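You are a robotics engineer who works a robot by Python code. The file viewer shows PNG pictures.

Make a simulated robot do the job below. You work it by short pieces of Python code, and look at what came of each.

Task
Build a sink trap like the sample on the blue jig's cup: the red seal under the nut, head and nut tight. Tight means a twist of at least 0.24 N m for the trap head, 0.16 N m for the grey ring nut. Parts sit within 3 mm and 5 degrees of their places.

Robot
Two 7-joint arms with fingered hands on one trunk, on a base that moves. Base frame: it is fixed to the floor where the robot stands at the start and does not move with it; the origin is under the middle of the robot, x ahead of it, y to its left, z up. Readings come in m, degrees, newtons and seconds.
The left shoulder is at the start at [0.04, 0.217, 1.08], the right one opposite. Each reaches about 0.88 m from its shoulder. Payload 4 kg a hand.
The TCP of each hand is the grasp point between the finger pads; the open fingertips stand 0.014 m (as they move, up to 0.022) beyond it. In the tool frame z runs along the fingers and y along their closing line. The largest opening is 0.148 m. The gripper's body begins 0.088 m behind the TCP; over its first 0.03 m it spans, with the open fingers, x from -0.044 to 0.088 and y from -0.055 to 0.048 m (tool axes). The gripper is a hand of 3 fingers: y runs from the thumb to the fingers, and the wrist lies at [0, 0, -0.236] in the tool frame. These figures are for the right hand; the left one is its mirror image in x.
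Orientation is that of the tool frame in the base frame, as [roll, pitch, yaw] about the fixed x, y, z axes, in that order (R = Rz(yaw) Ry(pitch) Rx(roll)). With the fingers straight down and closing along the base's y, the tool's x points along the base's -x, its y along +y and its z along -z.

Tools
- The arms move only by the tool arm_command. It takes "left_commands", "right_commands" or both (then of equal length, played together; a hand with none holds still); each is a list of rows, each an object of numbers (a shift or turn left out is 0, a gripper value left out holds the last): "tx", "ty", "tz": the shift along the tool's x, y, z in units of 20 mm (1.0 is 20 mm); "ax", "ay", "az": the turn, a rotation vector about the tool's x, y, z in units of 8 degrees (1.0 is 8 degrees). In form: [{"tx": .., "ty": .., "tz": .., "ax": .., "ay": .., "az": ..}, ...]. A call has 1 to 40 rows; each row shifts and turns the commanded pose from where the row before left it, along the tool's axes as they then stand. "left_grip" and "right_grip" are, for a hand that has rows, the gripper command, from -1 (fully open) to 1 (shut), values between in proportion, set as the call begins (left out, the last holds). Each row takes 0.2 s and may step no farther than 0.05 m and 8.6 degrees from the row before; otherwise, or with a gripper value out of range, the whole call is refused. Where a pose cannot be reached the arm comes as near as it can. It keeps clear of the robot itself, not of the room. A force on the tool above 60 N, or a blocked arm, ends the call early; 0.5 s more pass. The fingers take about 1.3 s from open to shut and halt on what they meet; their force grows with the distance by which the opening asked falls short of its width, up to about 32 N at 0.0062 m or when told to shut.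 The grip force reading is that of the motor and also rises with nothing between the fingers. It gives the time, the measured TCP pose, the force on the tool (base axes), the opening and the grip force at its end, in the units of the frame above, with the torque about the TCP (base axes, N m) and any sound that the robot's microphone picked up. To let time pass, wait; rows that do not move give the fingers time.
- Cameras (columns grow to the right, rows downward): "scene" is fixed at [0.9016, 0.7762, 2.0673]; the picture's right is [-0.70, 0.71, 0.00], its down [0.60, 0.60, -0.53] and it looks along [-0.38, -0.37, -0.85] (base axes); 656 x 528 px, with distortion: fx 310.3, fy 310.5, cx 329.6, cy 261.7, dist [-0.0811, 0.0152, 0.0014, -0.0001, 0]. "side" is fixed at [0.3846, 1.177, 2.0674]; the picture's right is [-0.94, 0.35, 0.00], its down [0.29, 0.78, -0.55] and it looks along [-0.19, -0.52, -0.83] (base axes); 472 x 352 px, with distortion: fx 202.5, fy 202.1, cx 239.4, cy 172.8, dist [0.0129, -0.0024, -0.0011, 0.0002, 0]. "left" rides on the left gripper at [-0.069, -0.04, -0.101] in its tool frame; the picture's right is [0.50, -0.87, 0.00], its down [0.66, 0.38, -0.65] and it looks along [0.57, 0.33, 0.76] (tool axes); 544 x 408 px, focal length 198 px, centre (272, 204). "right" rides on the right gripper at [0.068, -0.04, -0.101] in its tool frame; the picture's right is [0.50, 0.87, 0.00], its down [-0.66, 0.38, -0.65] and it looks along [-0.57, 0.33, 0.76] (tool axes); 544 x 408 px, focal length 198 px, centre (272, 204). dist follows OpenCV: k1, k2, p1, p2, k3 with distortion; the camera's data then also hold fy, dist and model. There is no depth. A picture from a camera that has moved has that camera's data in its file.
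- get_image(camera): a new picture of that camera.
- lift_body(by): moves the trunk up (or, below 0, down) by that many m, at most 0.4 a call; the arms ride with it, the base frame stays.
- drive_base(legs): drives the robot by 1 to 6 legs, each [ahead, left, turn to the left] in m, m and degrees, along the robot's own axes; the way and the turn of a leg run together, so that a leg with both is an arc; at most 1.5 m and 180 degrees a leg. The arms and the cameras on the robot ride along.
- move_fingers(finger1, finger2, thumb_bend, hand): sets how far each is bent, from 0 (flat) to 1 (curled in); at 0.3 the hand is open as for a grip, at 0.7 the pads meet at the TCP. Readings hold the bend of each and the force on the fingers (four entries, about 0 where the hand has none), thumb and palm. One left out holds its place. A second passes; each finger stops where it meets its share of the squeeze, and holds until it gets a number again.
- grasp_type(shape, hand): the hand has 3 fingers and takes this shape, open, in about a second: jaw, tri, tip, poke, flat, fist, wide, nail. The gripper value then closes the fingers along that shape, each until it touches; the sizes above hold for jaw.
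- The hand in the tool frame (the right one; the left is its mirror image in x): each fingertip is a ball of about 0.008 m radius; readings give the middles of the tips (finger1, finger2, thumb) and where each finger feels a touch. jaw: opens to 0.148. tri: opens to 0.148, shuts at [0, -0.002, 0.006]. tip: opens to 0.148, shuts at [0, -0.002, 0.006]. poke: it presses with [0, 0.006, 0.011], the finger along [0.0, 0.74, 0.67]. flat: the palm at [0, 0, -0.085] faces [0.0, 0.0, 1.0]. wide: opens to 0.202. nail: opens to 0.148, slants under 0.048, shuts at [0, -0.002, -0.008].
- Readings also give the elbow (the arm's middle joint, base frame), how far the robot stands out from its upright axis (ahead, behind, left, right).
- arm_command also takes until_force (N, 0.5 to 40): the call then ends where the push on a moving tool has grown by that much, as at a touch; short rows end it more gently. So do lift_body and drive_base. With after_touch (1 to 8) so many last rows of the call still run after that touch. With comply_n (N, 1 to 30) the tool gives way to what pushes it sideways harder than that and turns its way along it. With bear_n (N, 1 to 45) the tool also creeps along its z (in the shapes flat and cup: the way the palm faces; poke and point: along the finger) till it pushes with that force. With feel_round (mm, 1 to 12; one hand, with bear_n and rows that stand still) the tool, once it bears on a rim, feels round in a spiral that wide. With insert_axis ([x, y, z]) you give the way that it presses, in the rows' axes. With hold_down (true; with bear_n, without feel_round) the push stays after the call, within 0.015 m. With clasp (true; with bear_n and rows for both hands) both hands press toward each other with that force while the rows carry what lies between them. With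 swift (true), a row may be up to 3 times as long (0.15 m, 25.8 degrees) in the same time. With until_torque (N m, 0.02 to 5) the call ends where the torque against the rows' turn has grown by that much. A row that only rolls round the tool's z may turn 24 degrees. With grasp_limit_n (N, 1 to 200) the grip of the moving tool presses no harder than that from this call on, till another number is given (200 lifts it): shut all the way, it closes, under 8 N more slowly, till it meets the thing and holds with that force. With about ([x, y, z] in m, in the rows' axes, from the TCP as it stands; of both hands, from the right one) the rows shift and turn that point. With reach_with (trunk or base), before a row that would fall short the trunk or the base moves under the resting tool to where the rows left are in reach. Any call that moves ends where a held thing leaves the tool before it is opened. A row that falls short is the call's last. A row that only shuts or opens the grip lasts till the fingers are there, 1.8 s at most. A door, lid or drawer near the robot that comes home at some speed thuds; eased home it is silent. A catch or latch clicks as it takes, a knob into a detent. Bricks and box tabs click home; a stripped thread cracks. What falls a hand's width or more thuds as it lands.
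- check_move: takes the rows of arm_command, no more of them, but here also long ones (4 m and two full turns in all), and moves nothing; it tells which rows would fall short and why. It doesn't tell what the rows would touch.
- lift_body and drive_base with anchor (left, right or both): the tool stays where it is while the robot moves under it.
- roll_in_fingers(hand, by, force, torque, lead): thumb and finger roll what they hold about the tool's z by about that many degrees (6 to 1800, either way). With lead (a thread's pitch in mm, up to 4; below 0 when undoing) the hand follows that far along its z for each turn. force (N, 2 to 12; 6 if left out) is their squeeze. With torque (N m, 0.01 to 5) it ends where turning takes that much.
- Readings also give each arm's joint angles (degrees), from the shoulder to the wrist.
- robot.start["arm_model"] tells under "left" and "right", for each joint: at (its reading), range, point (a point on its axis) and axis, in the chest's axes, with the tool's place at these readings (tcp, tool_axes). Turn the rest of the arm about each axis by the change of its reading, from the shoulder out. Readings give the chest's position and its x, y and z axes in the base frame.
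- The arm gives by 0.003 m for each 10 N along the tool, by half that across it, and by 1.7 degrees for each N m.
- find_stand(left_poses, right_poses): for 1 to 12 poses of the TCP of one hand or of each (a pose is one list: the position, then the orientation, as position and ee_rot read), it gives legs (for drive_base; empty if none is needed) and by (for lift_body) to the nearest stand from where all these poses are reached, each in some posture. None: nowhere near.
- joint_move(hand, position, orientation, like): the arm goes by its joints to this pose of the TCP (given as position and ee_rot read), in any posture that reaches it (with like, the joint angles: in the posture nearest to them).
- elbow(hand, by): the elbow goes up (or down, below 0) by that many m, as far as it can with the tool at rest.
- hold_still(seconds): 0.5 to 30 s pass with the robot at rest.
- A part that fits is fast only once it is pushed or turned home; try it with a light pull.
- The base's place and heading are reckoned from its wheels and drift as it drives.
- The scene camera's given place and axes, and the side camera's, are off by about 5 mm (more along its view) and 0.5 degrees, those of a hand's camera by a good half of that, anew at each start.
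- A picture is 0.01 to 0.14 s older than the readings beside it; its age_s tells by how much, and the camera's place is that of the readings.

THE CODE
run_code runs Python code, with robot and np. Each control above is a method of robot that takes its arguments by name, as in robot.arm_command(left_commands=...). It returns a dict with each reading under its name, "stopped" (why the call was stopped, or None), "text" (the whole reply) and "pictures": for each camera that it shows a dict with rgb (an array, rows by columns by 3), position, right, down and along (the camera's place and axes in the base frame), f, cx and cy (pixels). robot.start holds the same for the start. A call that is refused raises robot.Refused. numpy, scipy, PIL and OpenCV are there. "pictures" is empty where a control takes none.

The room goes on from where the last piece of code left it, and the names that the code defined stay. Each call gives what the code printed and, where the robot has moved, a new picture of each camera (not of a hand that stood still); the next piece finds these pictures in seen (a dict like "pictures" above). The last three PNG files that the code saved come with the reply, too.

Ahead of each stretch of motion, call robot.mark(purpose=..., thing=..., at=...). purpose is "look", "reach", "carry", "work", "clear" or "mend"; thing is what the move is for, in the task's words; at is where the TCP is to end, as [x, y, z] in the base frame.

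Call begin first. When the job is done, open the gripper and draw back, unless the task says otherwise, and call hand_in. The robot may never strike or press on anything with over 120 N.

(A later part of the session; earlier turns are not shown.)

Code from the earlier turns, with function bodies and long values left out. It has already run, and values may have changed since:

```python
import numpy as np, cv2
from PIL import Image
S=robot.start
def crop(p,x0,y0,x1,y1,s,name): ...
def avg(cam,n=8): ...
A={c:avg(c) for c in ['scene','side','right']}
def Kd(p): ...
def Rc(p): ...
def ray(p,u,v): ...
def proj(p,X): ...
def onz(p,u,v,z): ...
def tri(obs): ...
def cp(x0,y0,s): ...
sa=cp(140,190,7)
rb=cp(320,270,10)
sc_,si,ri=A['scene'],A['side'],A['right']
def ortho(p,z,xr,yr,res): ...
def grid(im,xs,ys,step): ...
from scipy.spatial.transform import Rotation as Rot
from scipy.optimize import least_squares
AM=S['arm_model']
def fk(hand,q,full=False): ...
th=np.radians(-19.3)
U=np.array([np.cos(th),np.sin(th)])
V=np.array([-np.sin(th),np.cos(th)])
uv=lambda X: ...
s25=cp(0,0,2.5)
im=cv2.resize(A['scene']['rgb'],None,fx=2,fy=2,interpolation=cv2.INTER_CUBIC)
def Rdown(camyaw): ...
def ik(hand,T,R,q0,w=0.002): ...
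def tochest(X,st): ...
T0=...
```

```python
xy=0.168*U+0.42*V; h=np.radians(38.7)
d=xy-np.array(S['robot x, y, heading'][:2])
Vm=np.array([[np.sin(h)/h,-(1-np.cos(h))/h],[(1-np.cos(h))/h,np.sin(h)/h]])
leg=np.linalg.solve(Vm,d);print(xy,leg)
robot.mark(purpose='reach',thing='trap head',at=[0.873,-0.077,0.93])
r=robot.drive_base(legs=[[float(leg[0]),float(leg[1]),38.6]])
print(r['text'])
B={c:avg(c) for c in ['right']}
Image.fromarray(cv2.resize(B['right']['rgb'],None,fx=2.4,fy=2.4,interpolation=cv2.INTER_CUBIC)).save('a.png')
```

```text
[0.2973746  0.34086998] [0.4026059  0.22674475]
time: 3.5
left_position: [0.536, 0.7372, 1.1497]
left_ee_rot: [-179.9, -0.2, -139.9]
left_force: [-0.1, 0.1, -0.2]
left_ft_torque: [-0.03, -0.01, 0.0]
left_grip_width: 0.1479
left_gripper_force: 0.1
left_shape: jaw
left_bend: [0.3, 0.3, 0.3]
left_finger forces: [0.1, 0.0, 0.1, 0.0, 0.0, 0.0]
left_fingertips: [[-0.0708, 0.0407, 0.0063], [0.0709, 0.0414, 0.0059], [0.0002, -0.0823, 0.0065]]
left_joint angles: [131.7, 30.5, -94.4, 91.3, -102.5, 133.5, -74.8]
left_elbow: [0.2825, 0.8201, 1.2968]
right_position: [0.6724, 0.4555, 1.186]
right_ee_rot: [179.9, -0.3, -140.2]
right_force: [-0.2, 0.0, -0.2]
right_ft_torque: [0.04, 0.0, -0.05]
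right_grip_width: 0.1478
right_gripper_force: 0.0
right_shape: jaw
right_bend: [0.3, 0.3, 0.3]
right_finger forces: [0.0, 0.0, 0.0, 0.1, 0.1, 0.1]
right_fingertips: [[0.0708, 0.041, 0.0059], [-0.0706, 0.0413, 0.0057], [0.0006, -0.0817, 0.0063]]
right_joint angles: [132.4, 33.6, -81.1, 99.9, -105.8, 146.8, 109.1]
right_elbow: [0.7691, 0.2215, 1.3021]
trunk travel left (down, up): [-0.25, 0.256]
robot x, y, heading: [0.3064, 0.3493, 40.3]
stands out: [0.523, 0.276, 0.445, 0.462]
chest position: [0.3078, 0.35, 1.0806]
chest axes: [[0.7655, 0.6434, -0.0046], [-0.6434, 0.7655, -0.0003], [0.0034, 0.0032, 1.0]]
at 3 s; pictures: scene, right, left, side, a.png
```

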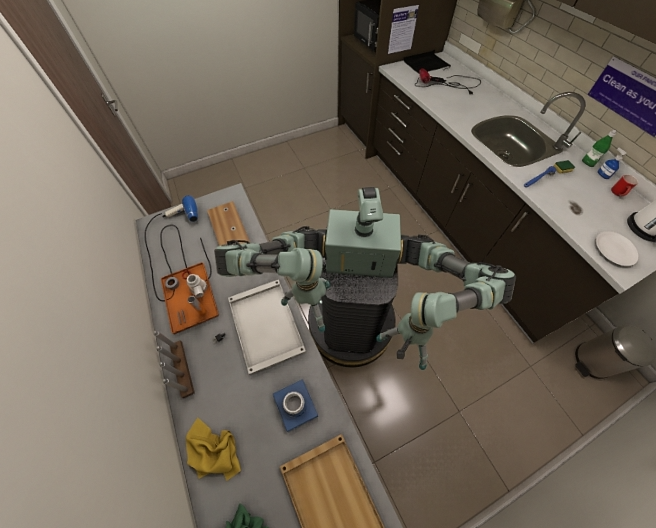

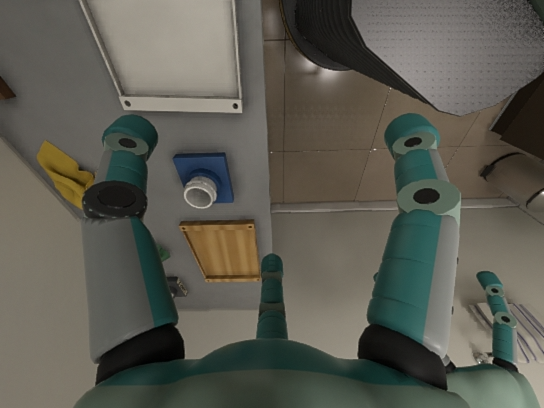

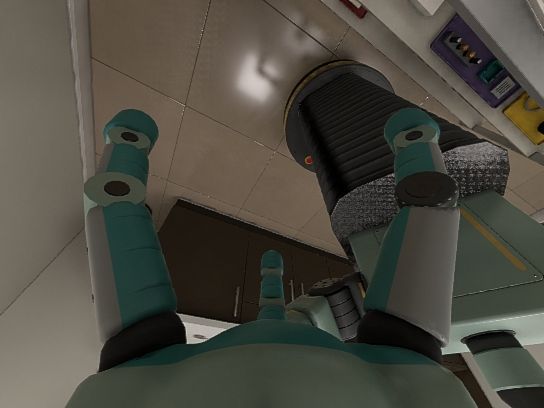

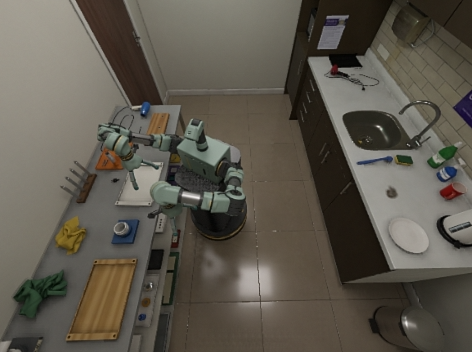

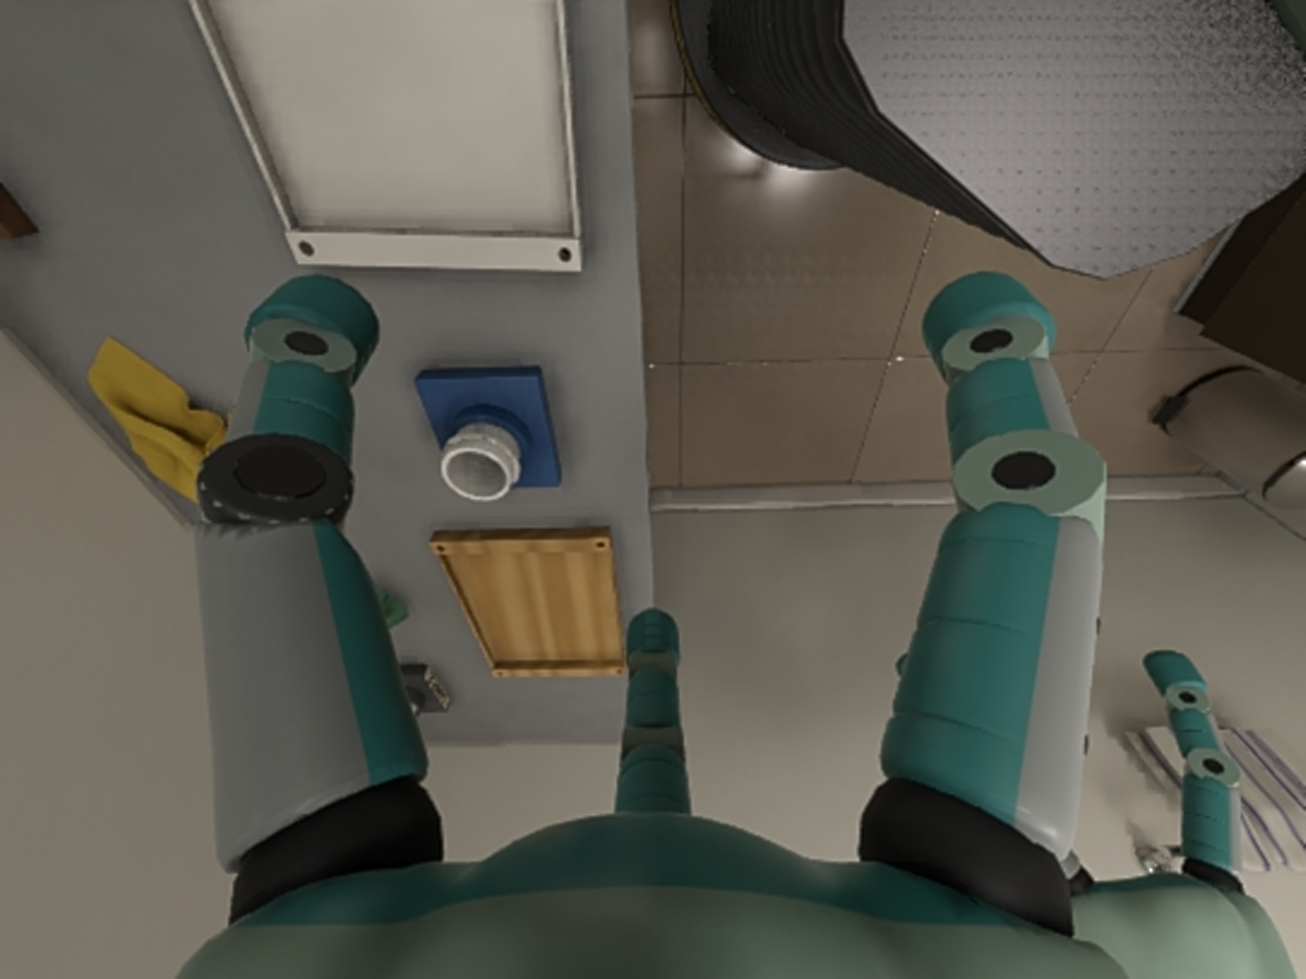

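```python
from scipy.interpolate import PchipInterpolator
ST={'r':r}
def pose(hand='right',r=None):
    r=r or ST['r']
    return np.array(r[hand+'_position'],float),Rot.from_euler('xyz',r[hand+'_ee_rot'],degrees=True).as_matrix()
def camyaw(near=None,r=None):
    _,R=pose('right',r); y=np.degrees(np.arctan2(R[1,0],R[0,0]))-180+30
    if near is None: return y%360
    return (y-near+180)%360-180+near
def rows_from(poses,p,R):
    rows=[]
    for p2,R2 in poses:
        d=R.T@(p2-p)/0.02; a=np.degrees(Rot.from_matrix(R.T@R2).as_rotvec())/8
        rows.append(dict(tx=float(d[0]),ty=float(d[1]),tz=float(d[2]),ax=float(a[0]),ay=float(a[1]),az=float(a[2])))
        p,R=p2,R2
    return rows
def path(wps,vmax=0.045,wmax=8.2,ease=True,y0=None,nmin=1):
    # wps: [x,y,z,camyaw]; tool straight down; yaw unwrapped from y0
    p,R=pose(); y=camyaw(y0 if y0 is not None else wps[0][3])
    W=np.array([list(p)+[y]]+[list(w) for w in wps],float)
    cost=lambda D:np.maximum(np.linalg.norm(D[:,:3],axis=1)/vmax,np.abs(D[:,3])/wmax)
    t=np.r_[0,np.cumsum(np.maximum(cost(np.diff(W,axis=0)),1e-6))]
    f=PchipInterpolator(t,W) if len(W)>2 else (lambda s:W[0]+np.outer(np.atleast_1d(s)/t[-1],W[1]-W[0]))
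    D=f(np.linspace(0,t[-1],600)); s=np.r_[0,np.cumsum(cost(np.diff(D,axis=0)))]
    L=s[-1]
    n=max(nmin,int(np.ceil(L+(1.0 if ease and L>1.5 else 0))))
    w=np.ones(n)
    if ease and n>=3: w[0]=w[-1]=0.5
    ss=np.cumsum(w)/w.sum()*L
    Q=np.array([np.interp(ss,s,D[:,k]) for k in range(4)]).T
    return rows_from([(q[:3],Rdown(q[3])) for q in Q],p,R)
KEYS=['time','stopped','right_position','right_ee_rot','right_force','right_ft_torque','right_grip_width','right_gripper_force','right_finger forces','right_joint angles','chest position']
def show(r,full=False):
    ST['r']=r
    if full: print(r['text'])
    else:
        print('; '.join('%s=%s'%(k.replace('right_',''),np.round(r[k],4).tolist() if k!='stopped' else r[k]) for k in KEYS if k in r))
        ex=[l for l in r['text'].split('\n') if not any(l.startswith(k) for k in ('left_','right_','time','trunk','robot x','stands','chest'))]
        if ex: print('  >>',ex)
    return r
def arm(rows,**k): return show(robot.arm_command(right_commands=rows,**k))
def save(p,name,s=2.4,box=None,rot=False,gain=1.0):
    im=p['rgb'] if box is None else p['rgb'][box[1]:box[3],box[0]:box[2]]
    im=cv2.resize(im,None,fx=s,fy=s,interpolation=cv2.INTER_CUBIC)
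    im=np.clip(im*gain,0,255).astype(np.uint8)
    Image.fromarray(im[::-1,::-1] if rot else im).save(name)
robot.mark(purpose='reach',thing='trap head',at=[0.873,-0.077,0.93])
show(robot.lift_body(by=0.11,anchor='right'))
# where would the sample show from candidate passing poses?
def camat(X,cy):
    p=B['right'];p0,R0=pose('right',r)
    R=Rdown(cy);M=R@R0.T
    return dict(position=np.array(X)+M@(p['position']-p0),right=M@p['right'],down=M@p['down'],along=M@p['along'],f=p['f'],cx=272,cy=204)
print(tri([(B['right'],418/2.4,702/2.4),(ri,*rb(285,690))]))
for X,cy in [([0.76,0.40,1.17],92),([0.76,0.40,1.17],96),([0.76,0.38,1.16],100),([0.78,0.36,1.16],104)]:
    print(X,cy,proj(camat(X,cy),[[1.36,1.0,0.87],[1.36,1.0,1.1]]).round().tolist())
```

```text
time=5.7; stopped=None; position=[0.6734, 0.4535, 1.1847]; ee_rot=[179.9, -0.2, -140.2]; force=[-0.4, -0.5, 0.2]; ft_torque=[0.01, 0.0, 0.0]; grip_width=0.1478; gripper_force=0.0; finger forces=[0.0, 0.0, 0.0, 0.0, 0.0, 0.0]; joint angles=[115.3, 37.4, -73.5, 117.7, -106.9, 135.8, 127.8]; chest position=[0.3081, 0.3497, 1.1865]
(array([1.4251, 1.1027, 0.8436]), [0.0152, 0.0152])
[0.76, 0.4, 1.17] 92 [[104.0, 267.0], [52.0, 340.0]]
[0.76, 0.4, 1.17] 96 [[86.0, 260.0], [25.0, 335.0]]
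[0.76, 0.38, 1.16] 100 [[68.0, 258.0], [-3.0, 336.0]]
[0.78, 0.36, 1.16] 104 [[57.0, 254.0], [-20.0, 333.0]]
at 6 s; pictures: scene, left, side
```

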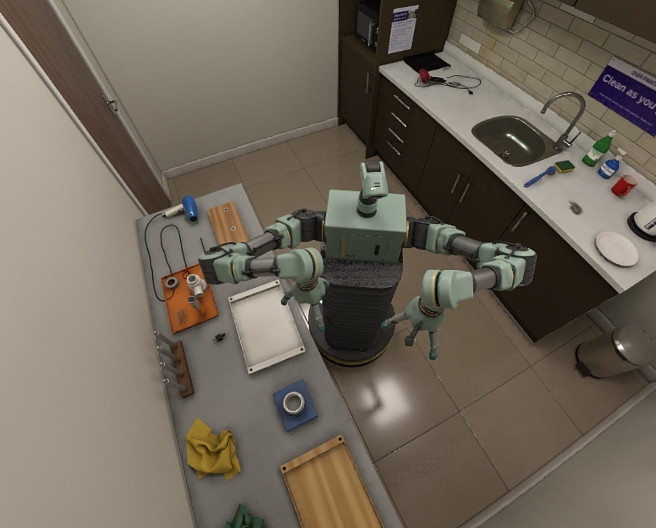

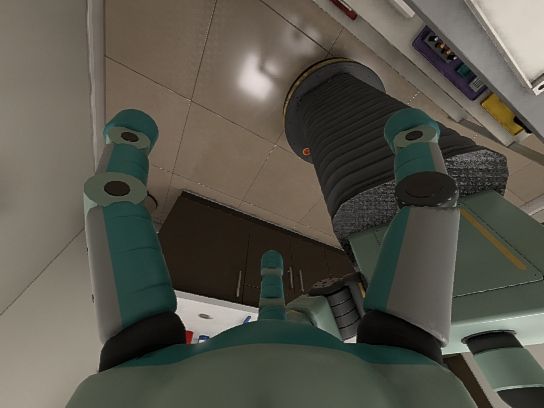

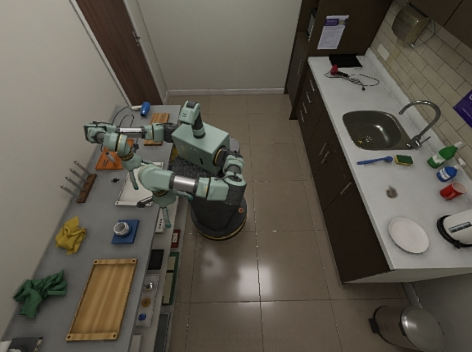

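```python
Sm=onz(B['right'],418/2.4,702/2.4,0.88);print(Sm)
print(proj(camat([0.77,0.38,1.17],100),[Sm,Sm+[0,0,0.22]]).round().tolist())
rows=path([[0.77,0.38,1.17,100]],y0=70)
arm(rows)
C1=avg('right')
save(C1,'a.png',2.4)
save(C1,'b.png',8,(0,220,110,370),rot=True,gain=1.3)
```

```text
[1.34124604 1.04181329 0.88      ]
[[82.0, 266.0], [24.0, 337.0]]
time=7.9; stopped=None; position=[0.7677, 0.3808, 1.1746]; ee_rot=[179.8, 0.0, -110.0]; force=[-0.5, 0.5, -0.8]; ft_torque=[0.02, -0.03, 0.0]; grip_width=0.1478; gripper_force=0.2; finger forces=[0.0, 0.0, 0.1, 0.1, 0.0, 0.0]; joint angles=[123.0, 54.5, -88.6, 114.4, -111.0, 136.0, 73.6]; chest position=[0.3084, 0.3492, 1.1863]
  >> ["right joints allow a turn about the tool's z of: [110.0, -250.0]"]
at 8 s; pictures: scene, right, side, a.png, b.png
```

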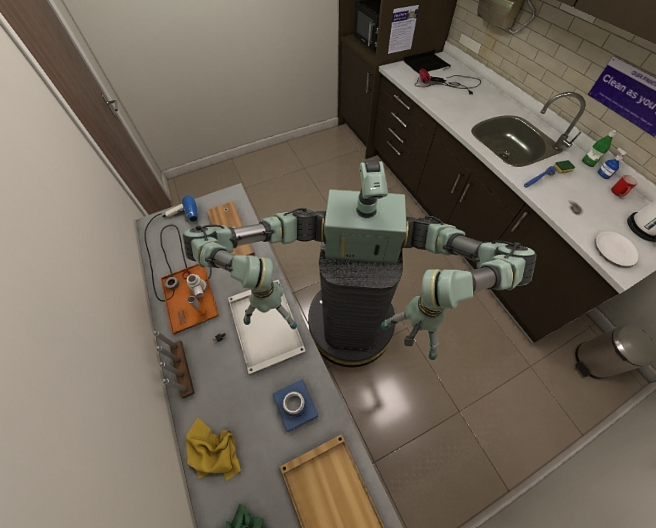

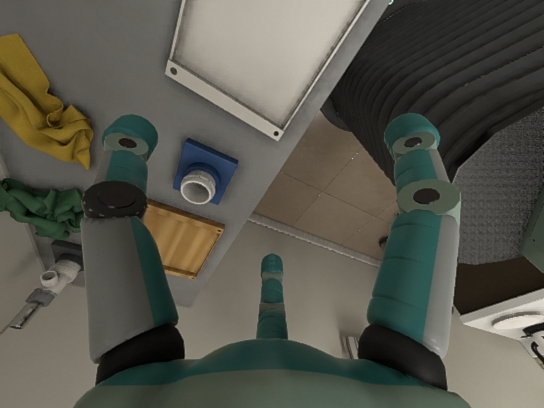

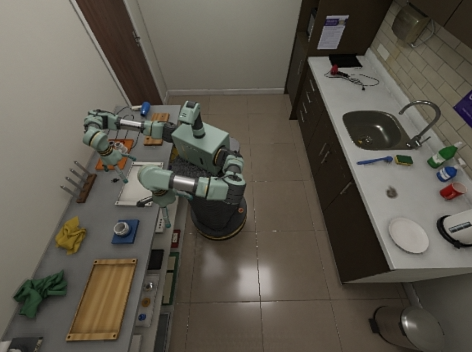

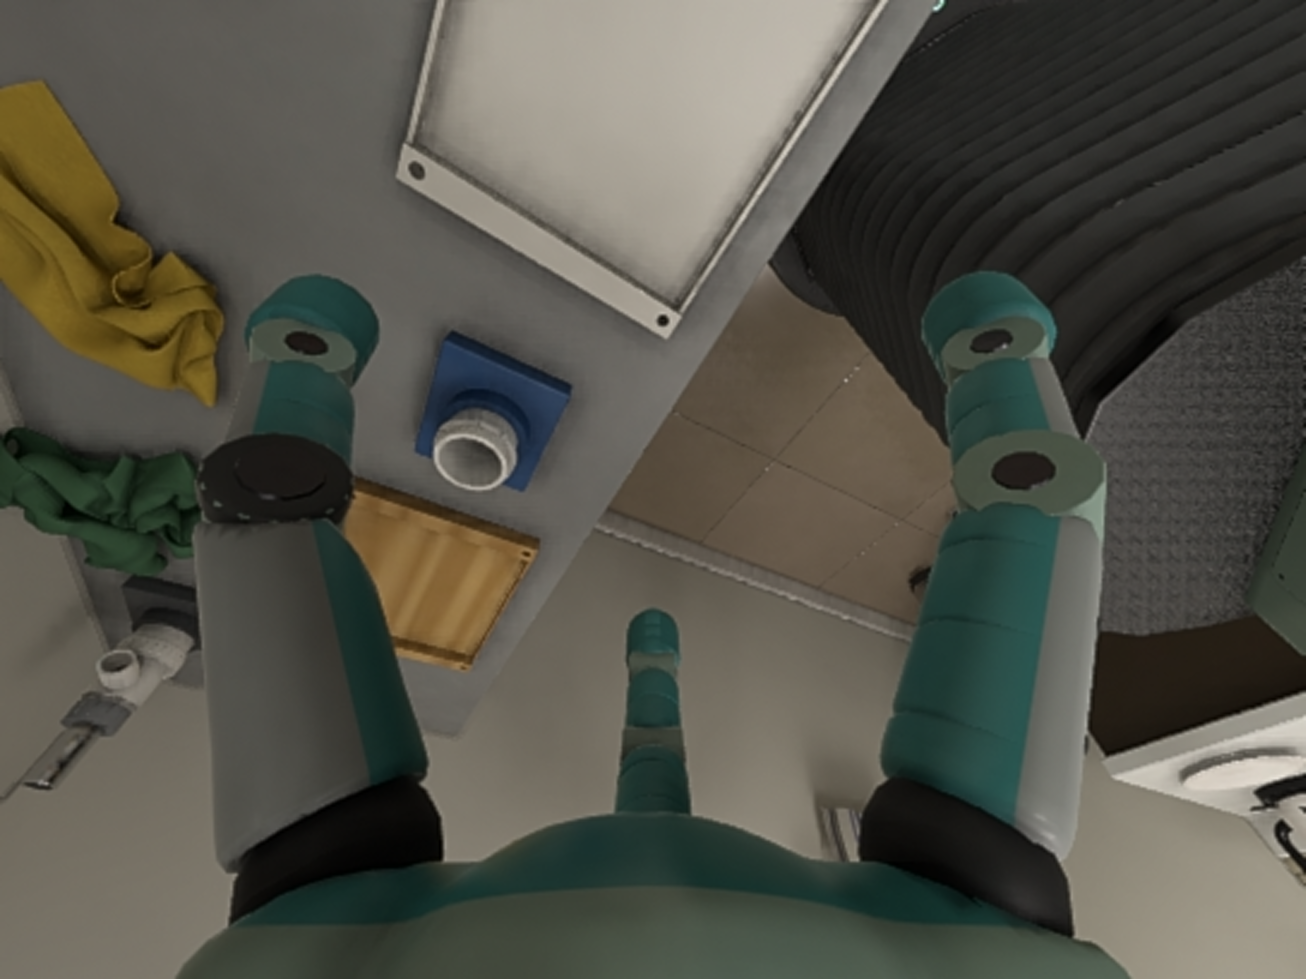

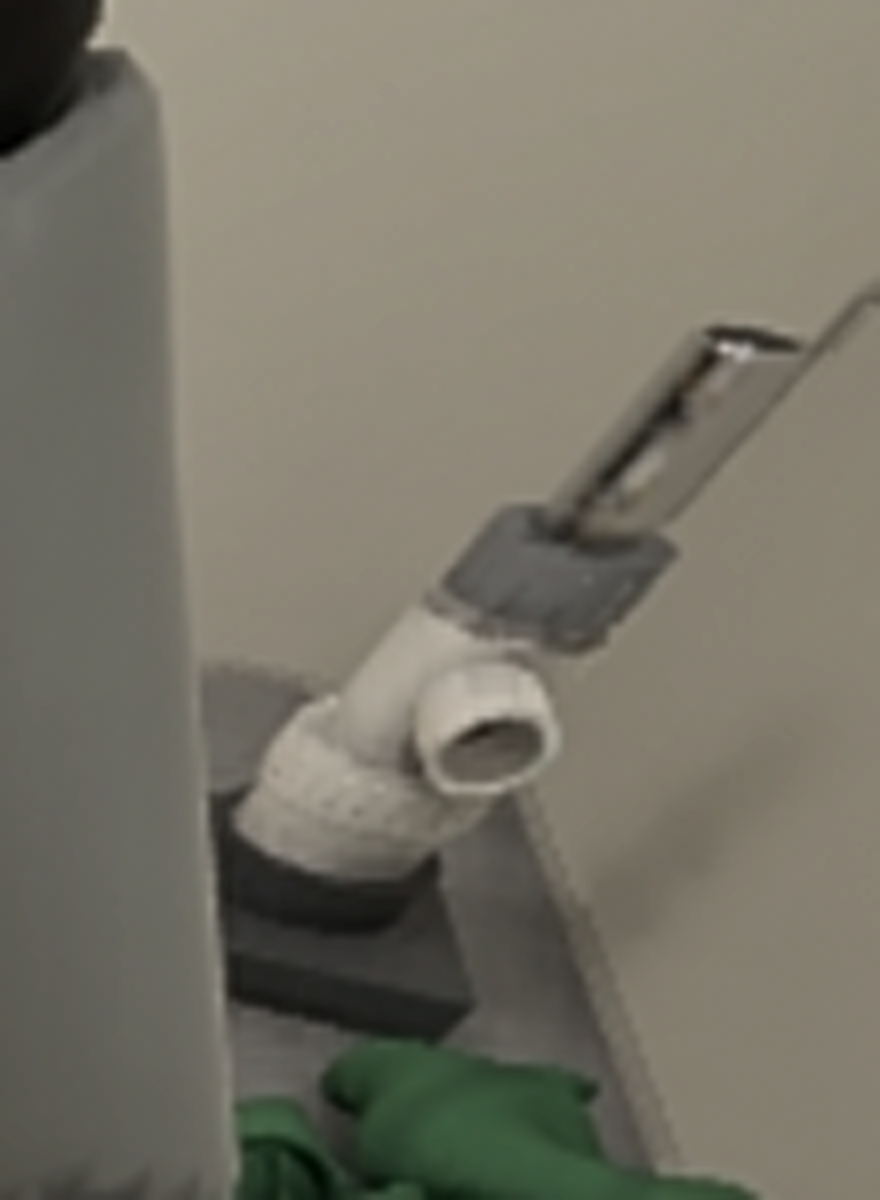

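```python
def facade(p,C,zr,w,res,step=0.01,gain=1.2):
    # picture on the vertical plane through C that faces the camera
    C=np.array(C,float);n=C[:2]-p['position'][:2];n/=np.linalg.norm(n);e=np.array([n[1],-n[0],0])
    ss=np.arange(-w,w,res);zs=np.arange(zr[1],zr[0],-res)
    Z,Sx=np.meshgrid(zs,ss,indexing='ij')
    pts=np.array([C[0],C[1],0])+Sx.reshape(-1,1)*e+Z.reshape(-1,1)*[0,0,1]
    Xc=(pts-p['position'])@Rc(p);K,d=Kd(p)
    x=Xc[:,0]/Xc[:,2];y=Xc[:,1]/Xc[:,2];r2=x*x+y*y;k=1+d[0]*r2+d[1]*r2*r2
    xd=x*k+2*d[2]*x*y+d[3]*(r2+2*x*x); yd=y*k+d[2]*(r2+2*y*y)+2*d[3]*x*y
    im=cv2.remap(p['rgb'],(K[0,0]*xd+K[0,2]).reshape(Z.shape).astype(np.float32),(K[1,1]*yd+K[1,2]).reshape(Z.shape).astype(np.float32),cv2.INTER_CUBIC)
    im=np.clip(im*gain,0,255).astype(np.uint8)
    for z in np.arange(np.ceil(zr[0]/step)*step,zr[1],step):
        rr=int(round((zr[1]-z)/res));cv2.line(im,(0,rr),(25,rr),(0,255,255),1);cv2.putText(im,'%.3f'%z,(27,rr+4),0,0.4,(255,255,0),1)
    for s in np.arange(-np.floor(w/step)*step,w,step):
        c=int(round((s+w)/res));cv2.line(im,(c,0),(c,25 if abs(s)<1e-6 else 10),(0,255,255),1)
    return im
s24=cp(0,0,2.4)
print('cup top',tri([(B['right'],*s24(478,472)),(C1,*s24(472,461))]))
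print('hole',tri([(B['right'],*s24(306,247)),(C1,*s24(416,170))]),tri([(B['right'],*s24(565,255)),(C1,*s24(663,320))]))
Sx=tri([(B['right'],*s24(398,705)),(C1,*s24(160,630))]);print(Sx)
Sm=onz(C1,*s24(173,625),0.885);print(Sm)
a=facade(C1,Sm,(0.82,1.16),0.09,0.00035)
b=facade(C1,onz(C1,*s24(472,461),0.935),(0.82,1.16),0.09,0.00035)
Image.fromarray(np.hstack([a,b])).save('a.png')
```

```text
cup top (array([0.8978, 0.5885, 0.9321]), [0.0008, 0.0008])
hole (array([0.9387, 0.3792, 0.8722]), [0.0009, 0.0009]) (array([0.7464, 0.4549, 0.8727]), [0.0018, 0.0018])
(array([1.4182, 1.0676, 0.8591]), [0.0009, 0.0009])
[1.35303138 1.00143557 0.885     ]
at 8 s; pictures: a.png
```

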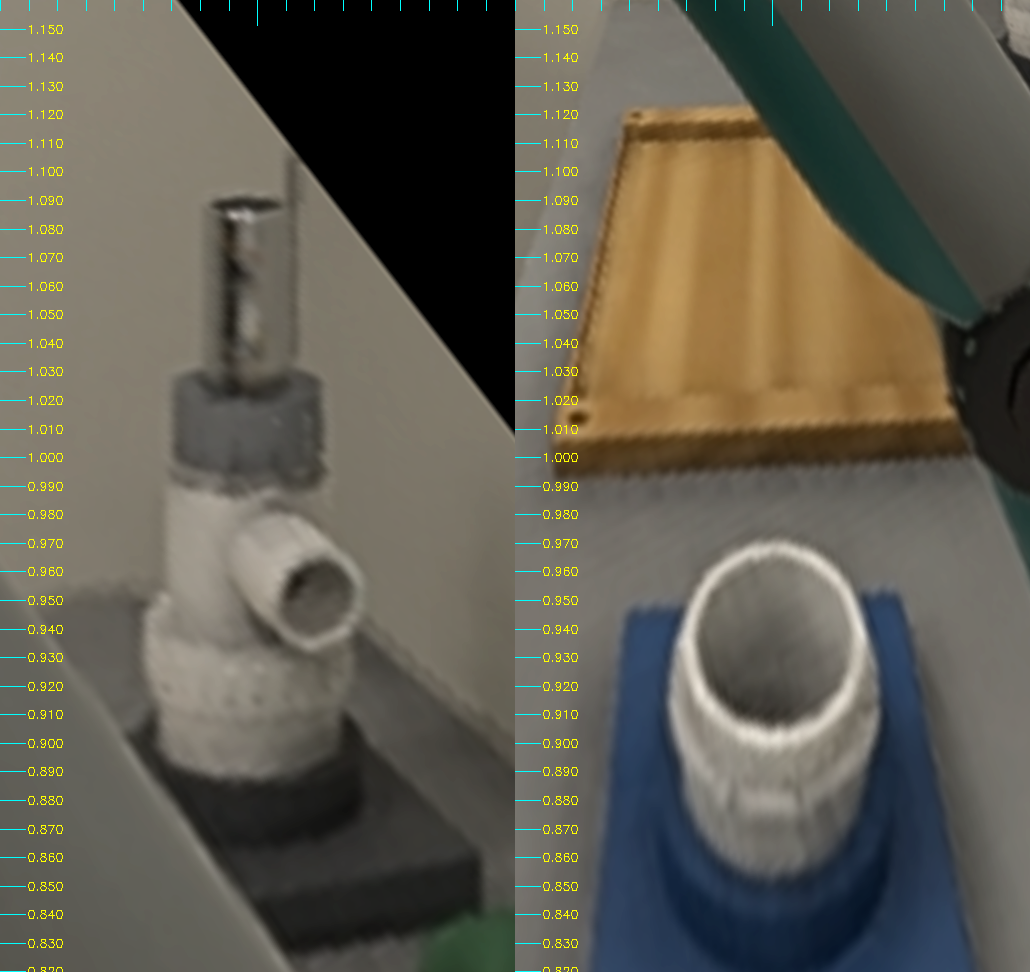

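```python
rows=path([[0.855,0.04,1.08,232]],y0=100)
print(len(rows));print(robot.check_move(right_commands=rows)['text'])
arm(rows)
C2=avg('right')
save(C2,'a.png',2.4)
```

```text
18
right hand would fall short: row 12, 13, 14, 15, 16, 17, 18 (row 12: joint 1, 6 at its end (1 is at the shoulder); short by 0.019 m and 7.0 degrees; another posture of the arm reaches the last pose; with reach_with the robot looks for a place from which the rows are in reach)
right fingertips at the last pose, as now bent (base frame): [[0.937, 0.028, 1.072], [0.806, -0.025, 1.072], [0.825, 0.116, 1.072]]
time=10.9; stopped=None; position=[0.8239, 0.1693, 1.1109]; ee_rot=[-179.7, -0.1, -27.7]; force=[0.4, 0.0, -0.8]; ft_torque=[0.0, 0.03, -0.02]; grip_width=0.1478; gripper_force=0.1; finger forces=[0.1, 0.1, 0.1, 0.0, 0.0, 0.1]; joint angles=[151.1, 89.6, -117.1, 119.7, -147.5, 165.7, -63.5]; chest position=[0.3068, 0.3485, 1.1877]
  >> ['right hand out of reach, approached as far as the arm can: row 12 (row 12: joint 6 at its end (1 is at the shoulder); short by 0.019 m and 7.0 degrees)', "right joints allow a turn about the tool's z of: [230.0, -110.0]"]
at 11 s; pictures: scene, right, side, a.png
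```

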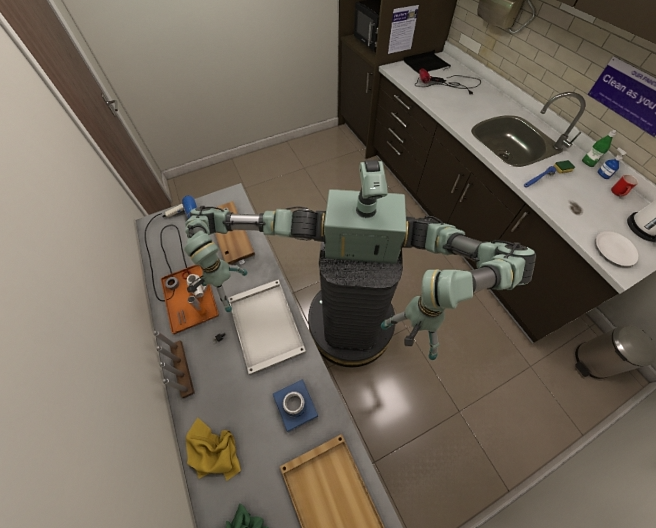

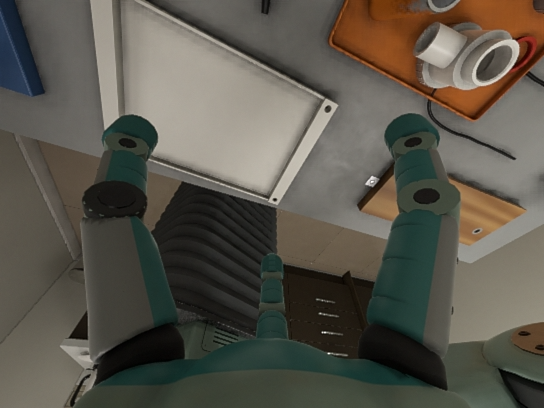

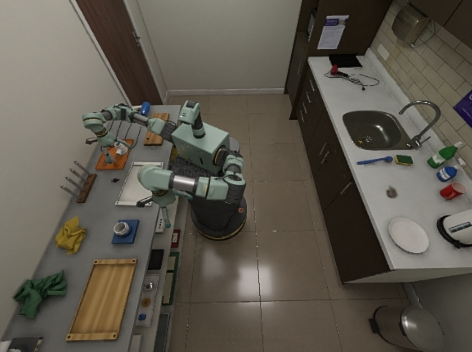

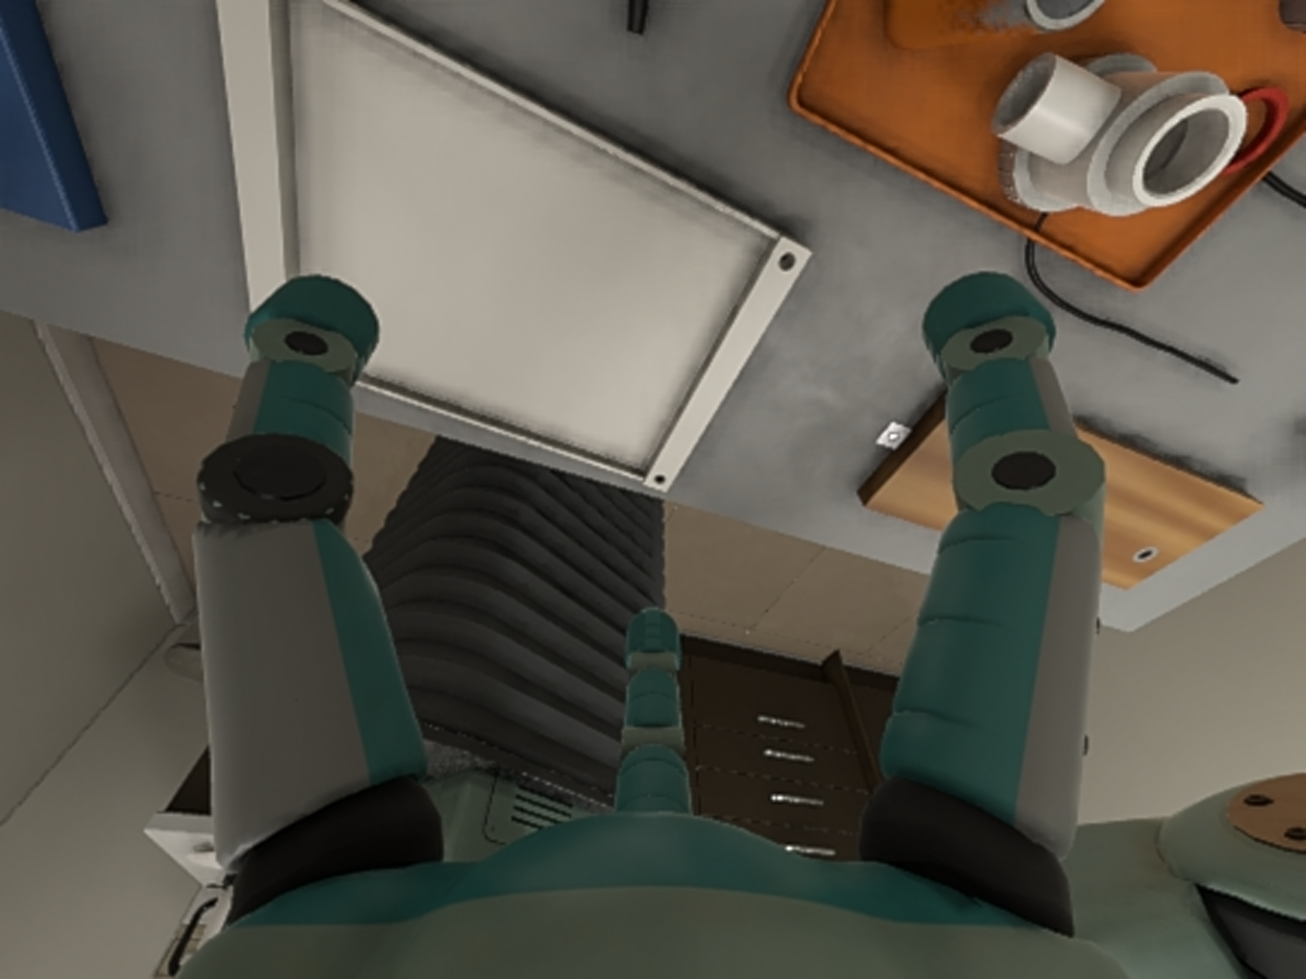

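```python
def chk(rows):
    t=robot.check_move(right_commands=rows)['text']
    return t.split('\n')[0]
print(tri([(C2,*s24(787,261)),(sc_,*sa(638,763))]))
hd=onz(C2,*s24(1187,148),0.943);print('head',hd)
for wps in ([[0.875,0.03,1.05,225],[0.88,-0.07,1.01,245],[0.88,-0.07,0.93,245]],
            [[0.87,0.05,1.06,215],[0.88,-0.07,1.03,245],[0.88,-0.07,0.93,245]],
            [[0.86,0.04,1.04,225],[0.88,-0.07,1.01,245],[0.88,-0.07,0.93,245]],
            [[0.92,0.05,1.06,225],[0.88,-0.07,1.03,245],[0.88,-0.07,0.93,245]],
            [[0.88,-0.07,1.02,245]]):
    print(wps,chk(path(wps,y0=182)))
def swivel(X,cy,zc=None):
    r=ST['r'];c=np.array(r['chest position']);Ra=np.array(r['chest axes']).T
    if zc: c[2]=zc
    Tc=Ra.T@(np.array(X)-c);R=Ra.T@Rdown(cy);out=[]
    rng=np.random.default_rng(0)
    for j1 in range(-60,171,20):
        best=None
        for q0 in ([j1,80,20-j1,90,-130,130,0],[j1,110,20-j1,90,-130,130,-100]):
            rg=np.array(AM['right']['range'],float);q0=np.clip(q0,rg[:,0]+1,rg[:,1]-1)
            def f(x):
                t,rr=fk('right',np.r_[j1,x]);return np.r_[(t-Tc)*100,Rot.from_matrix(rr@R.T).as_rotvec()*30]
            lo=rg[1:,0].copy();hi=rg[1:,1].copy();lo[-1]=-400;hi[-1]=400
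            s=least_squares(f,q0[1:],bounds=(lo,hi),max_nfev=40)
            if s.cost<1e-3: best=np.r_[j1,s.x];break
        if best is not None: out.append(best.round().astype(int).tolist())
    return out
for X in ([0.88,-0.07,1.03],[0.88,-0.07,0.93],[0.955,-0.17,0.87],[0.93,0.04,1.08]):
    print(X)
    for q in swivel(X,245): print('   ',q)
```

```text
(array([0.8015, 0.0692, 0.846 ]), [0.0074, 0.0074])
head [ 0.88890122 -0.07424935  0.943     ]
[[0.875, 0.03, 1.05, 225], [0.88, -0.07, 1.01, 245], [0.88, -0.07, 0.93, 245]] right hand would fall short: row 1, 2, 3, 4, 5, 6, 7, 8 (row 1: joint 6 at its end (1 is at the shoulder); short by 0.012 m and 4.0 degrees; another posture of the arm reaches the last pose; with reach_with the robot looks for a place from which the rows are in reach)
[[0.87, 0.05, 1.06, 215], [0.88, -0.07, 1.03, 245], [0.88, -0.07, 0.93, 245]] right hand would fall short: row 1, 2, 3, 4, 5, 6, 7, 8 (row 1: joint 6 at its end (1 is at the shoulder); short by 0.018 m and 4.0 degrees; another posture of the arm reaches the last pose; with reach_with the robot looks for a place from which the rows are in reach)
[[0.86, 0.04, 1.04, 225], [0.88, -0.07, 1.01, 245], [0.88, -0.07, 0.93, 245]] right hand would fall short: row 1, 2, 3, 4, 5, 6, 7, 8 (row 1: joint 6 at its end (1 is at the shoulder); short by 0.009 m and 3.0 degrees; another posture of the arm reaches the last pose; with reach_with the robot looks for a place from which the rows are in reach)
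[[0.92, 0.05, 1.06, 225], [0.88, -0.07, 1.03, 245], [0.88, -0.07, 0.93, 245]] every row is in reach
[[0.88, -0.07, 1.02, 245]] right hand would fall short: row 1, 2, 3, 4, 5, 6, 7, 8, 9 (row 1: joint 6 at its end (1 is at the shoulder); short by 0.016 m and 4.0 degrees; another posture of the arm reaches the last pose; with reach_with the robot looks for a place from which the rows are in reach)
[0.88, -0.07, 1.03]
    [0, 135, -64, 91, -39, 58, -155]
    [20, 128, -60, 91, -69, 72, -141]
    [40, 121, -60, 91, -92, 89, -138]
    [60, 116, -64, 91, -111, 107, -141]
    [80, 113, -71, 91, -129, 124, -149]
    [100, 111, -80, 91, -148, 141, -160]
[0.88, -0.07, 0.93]
    [-60, 65, 74, 93, -147, 127, -152]
    [0, 123, -64, 93, -47, 45, -143]
    [20, 119, -67, 93, -72, 58, -132]
    [40, 115, -73, 93, -89, 71, -130]
    [60, 114, -81, 93, -103, 84, -131]
    [80, 113, -90, 93, -116, 97, -135]
    [100, 113, -98, 93, -130, 111, -142]
    [120, 115, -106, 93, -147, 127, -152]
[0.955, -0.17, 0.87]
    [-60, 81, 50, 46, -115, 95, -165]
    [-40, 78, 44, 46, -132, 104, -169]
    [-20, 72, 45, 46, -158, 117, -179]
    [0, 98, -53, 46, -63, 73, -166]
    [20, 97, -64, 46, -74, 77, -164]
    [40, 96, -78, 46, -82, 80, -163]
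    [60, 96, -92, 46, -88, 83, -163]
    [80, 96, -106, 46, -95, 86, -163]
    [100, 97, -119, 46, -103, 90, -164]
    [120, 99, -130, 46, -115, 95, -165]
    [140, 102, -136, 46, -132, 104, -169]
    [160, 108, -135, 46, -158, 117, -179]
[0.93, 0.04, 1.08]
    [0, 132, -38, 90, -62, 75, -134]
    [20, 115, -28, 90, -98, 102, -128]
    [40, 103, -29, 90, -125, 127, -136]
    [60, 98, -41, 90, -140, 141, -145]
    [80, 96, -57, 90, -150, 149, -152]
    [100, 95, -74, 90, -158, 156, -157]
at 11 s; pictures: scene, side
```

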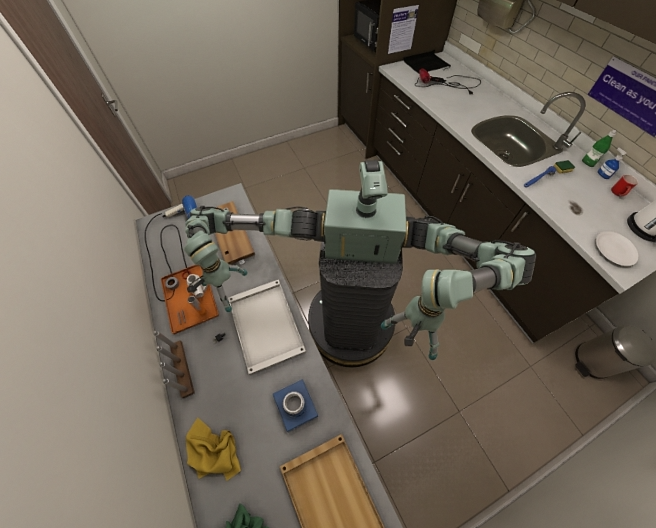

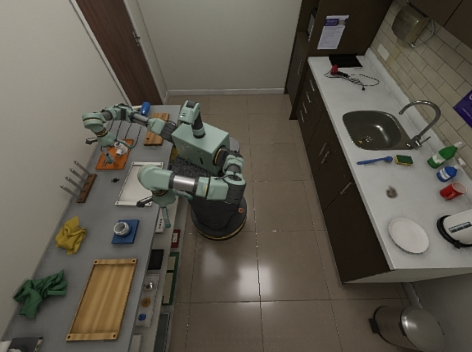

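```python
def go(wps,y0=None,pk={},**k):
    rows=path(wps,y0=y0,**pk);c=chk(rows)
    if 'every row' not in c:
        print('NOT RUN:',c);return None
    return arm(rows,**k)
go([[0.92,0.05,1.06,225],[0.885,-0.07,1.025,245]],y0=182)
C3=avg('right')
save(C3,'a.png',2.4)
```

```text
time=13.5; stopped=None; position=[0.8846, -0.0723, 1.0278]; ee_rot=[-179.9, 0.0, 34.9]; force=[0.1, 0.1, 0.1]; ft_torque=[-0.01, 0.0, -0.03]; grip_width=0.1478; gripper_force=0.0; finger forces=[0.0, 0.0, 0.1, 0.1, 0.0, 0.0]; joint angles=[94.2, 111.4, -77.1, 90.5, -142.3, 135.8, -157.0]; chest position=[0.3076, 0.3475, 1.187]
  >> ["right joints allow a turn about the tool's z of: [340.0, -20.0]"]
at 14 s; pictures: scene, right, side, a.png
```

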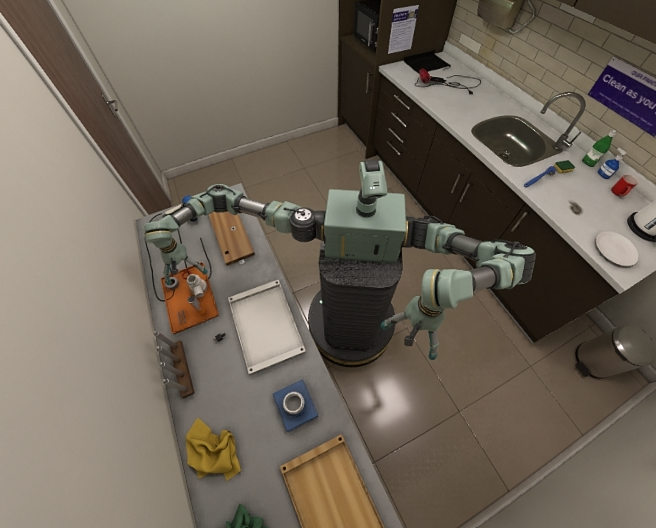

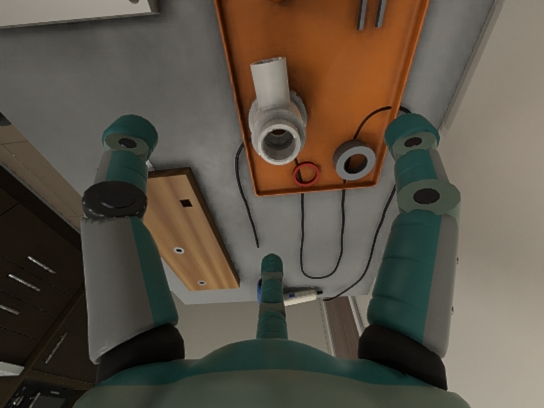

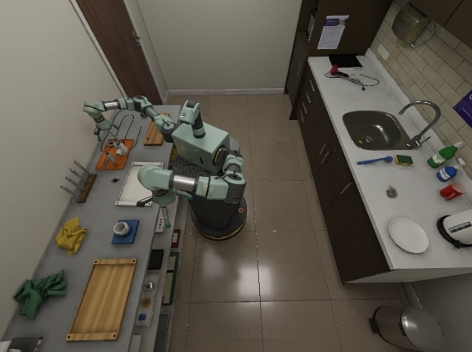

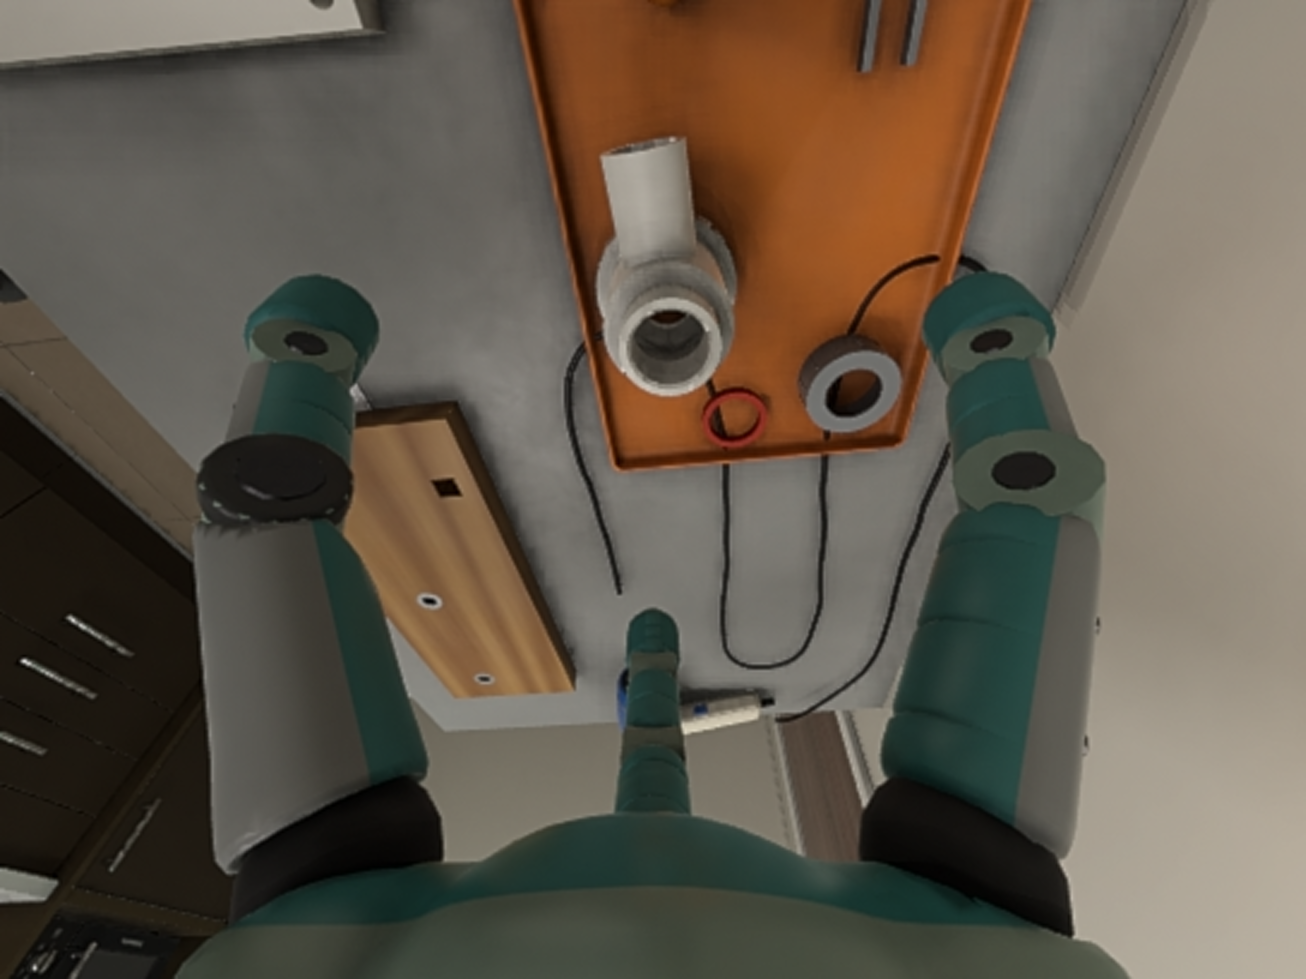

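```python
save(C3,'a.png',9,(235,45,325,175))
save(C3,'b.png',10,(280,125,390,200))
save(C2,'c.png',8,(400,0,544,110))
for p in (C2,C3): print({k:v for k,v in p.items() if k!='rgb'})
```

```text
{'position': array([0.9028, 0.1718, 1.2134]), 'right': array([ 0.0394, -0.9992, -0.0032]), 'down': array([-0.7573, -0.032 ,  0.6522]), 'along': array([-0.6518, -0.0232, -0.7581]), 'f': 198.4, 'cx': 272.0, 'cy': 204.0, 'age_s': 0.091}
{'position': array([ 9.1800e-01, -6.0000e-04,  1.1308e+00]), 'right': array([ 9.053e-01, -4.247e-01, -8.000e-04]), 'down': array([-0.3213, -0.6863,  0.6526]), 'along': array([-0.2777, -0.5905, -0.7577]), 'f': 198.4, 'cx': 272.0, 'cy': 204.0, 'age_s': 0.112}
at 14 s; pictures: a.png, b.png, c.png
```

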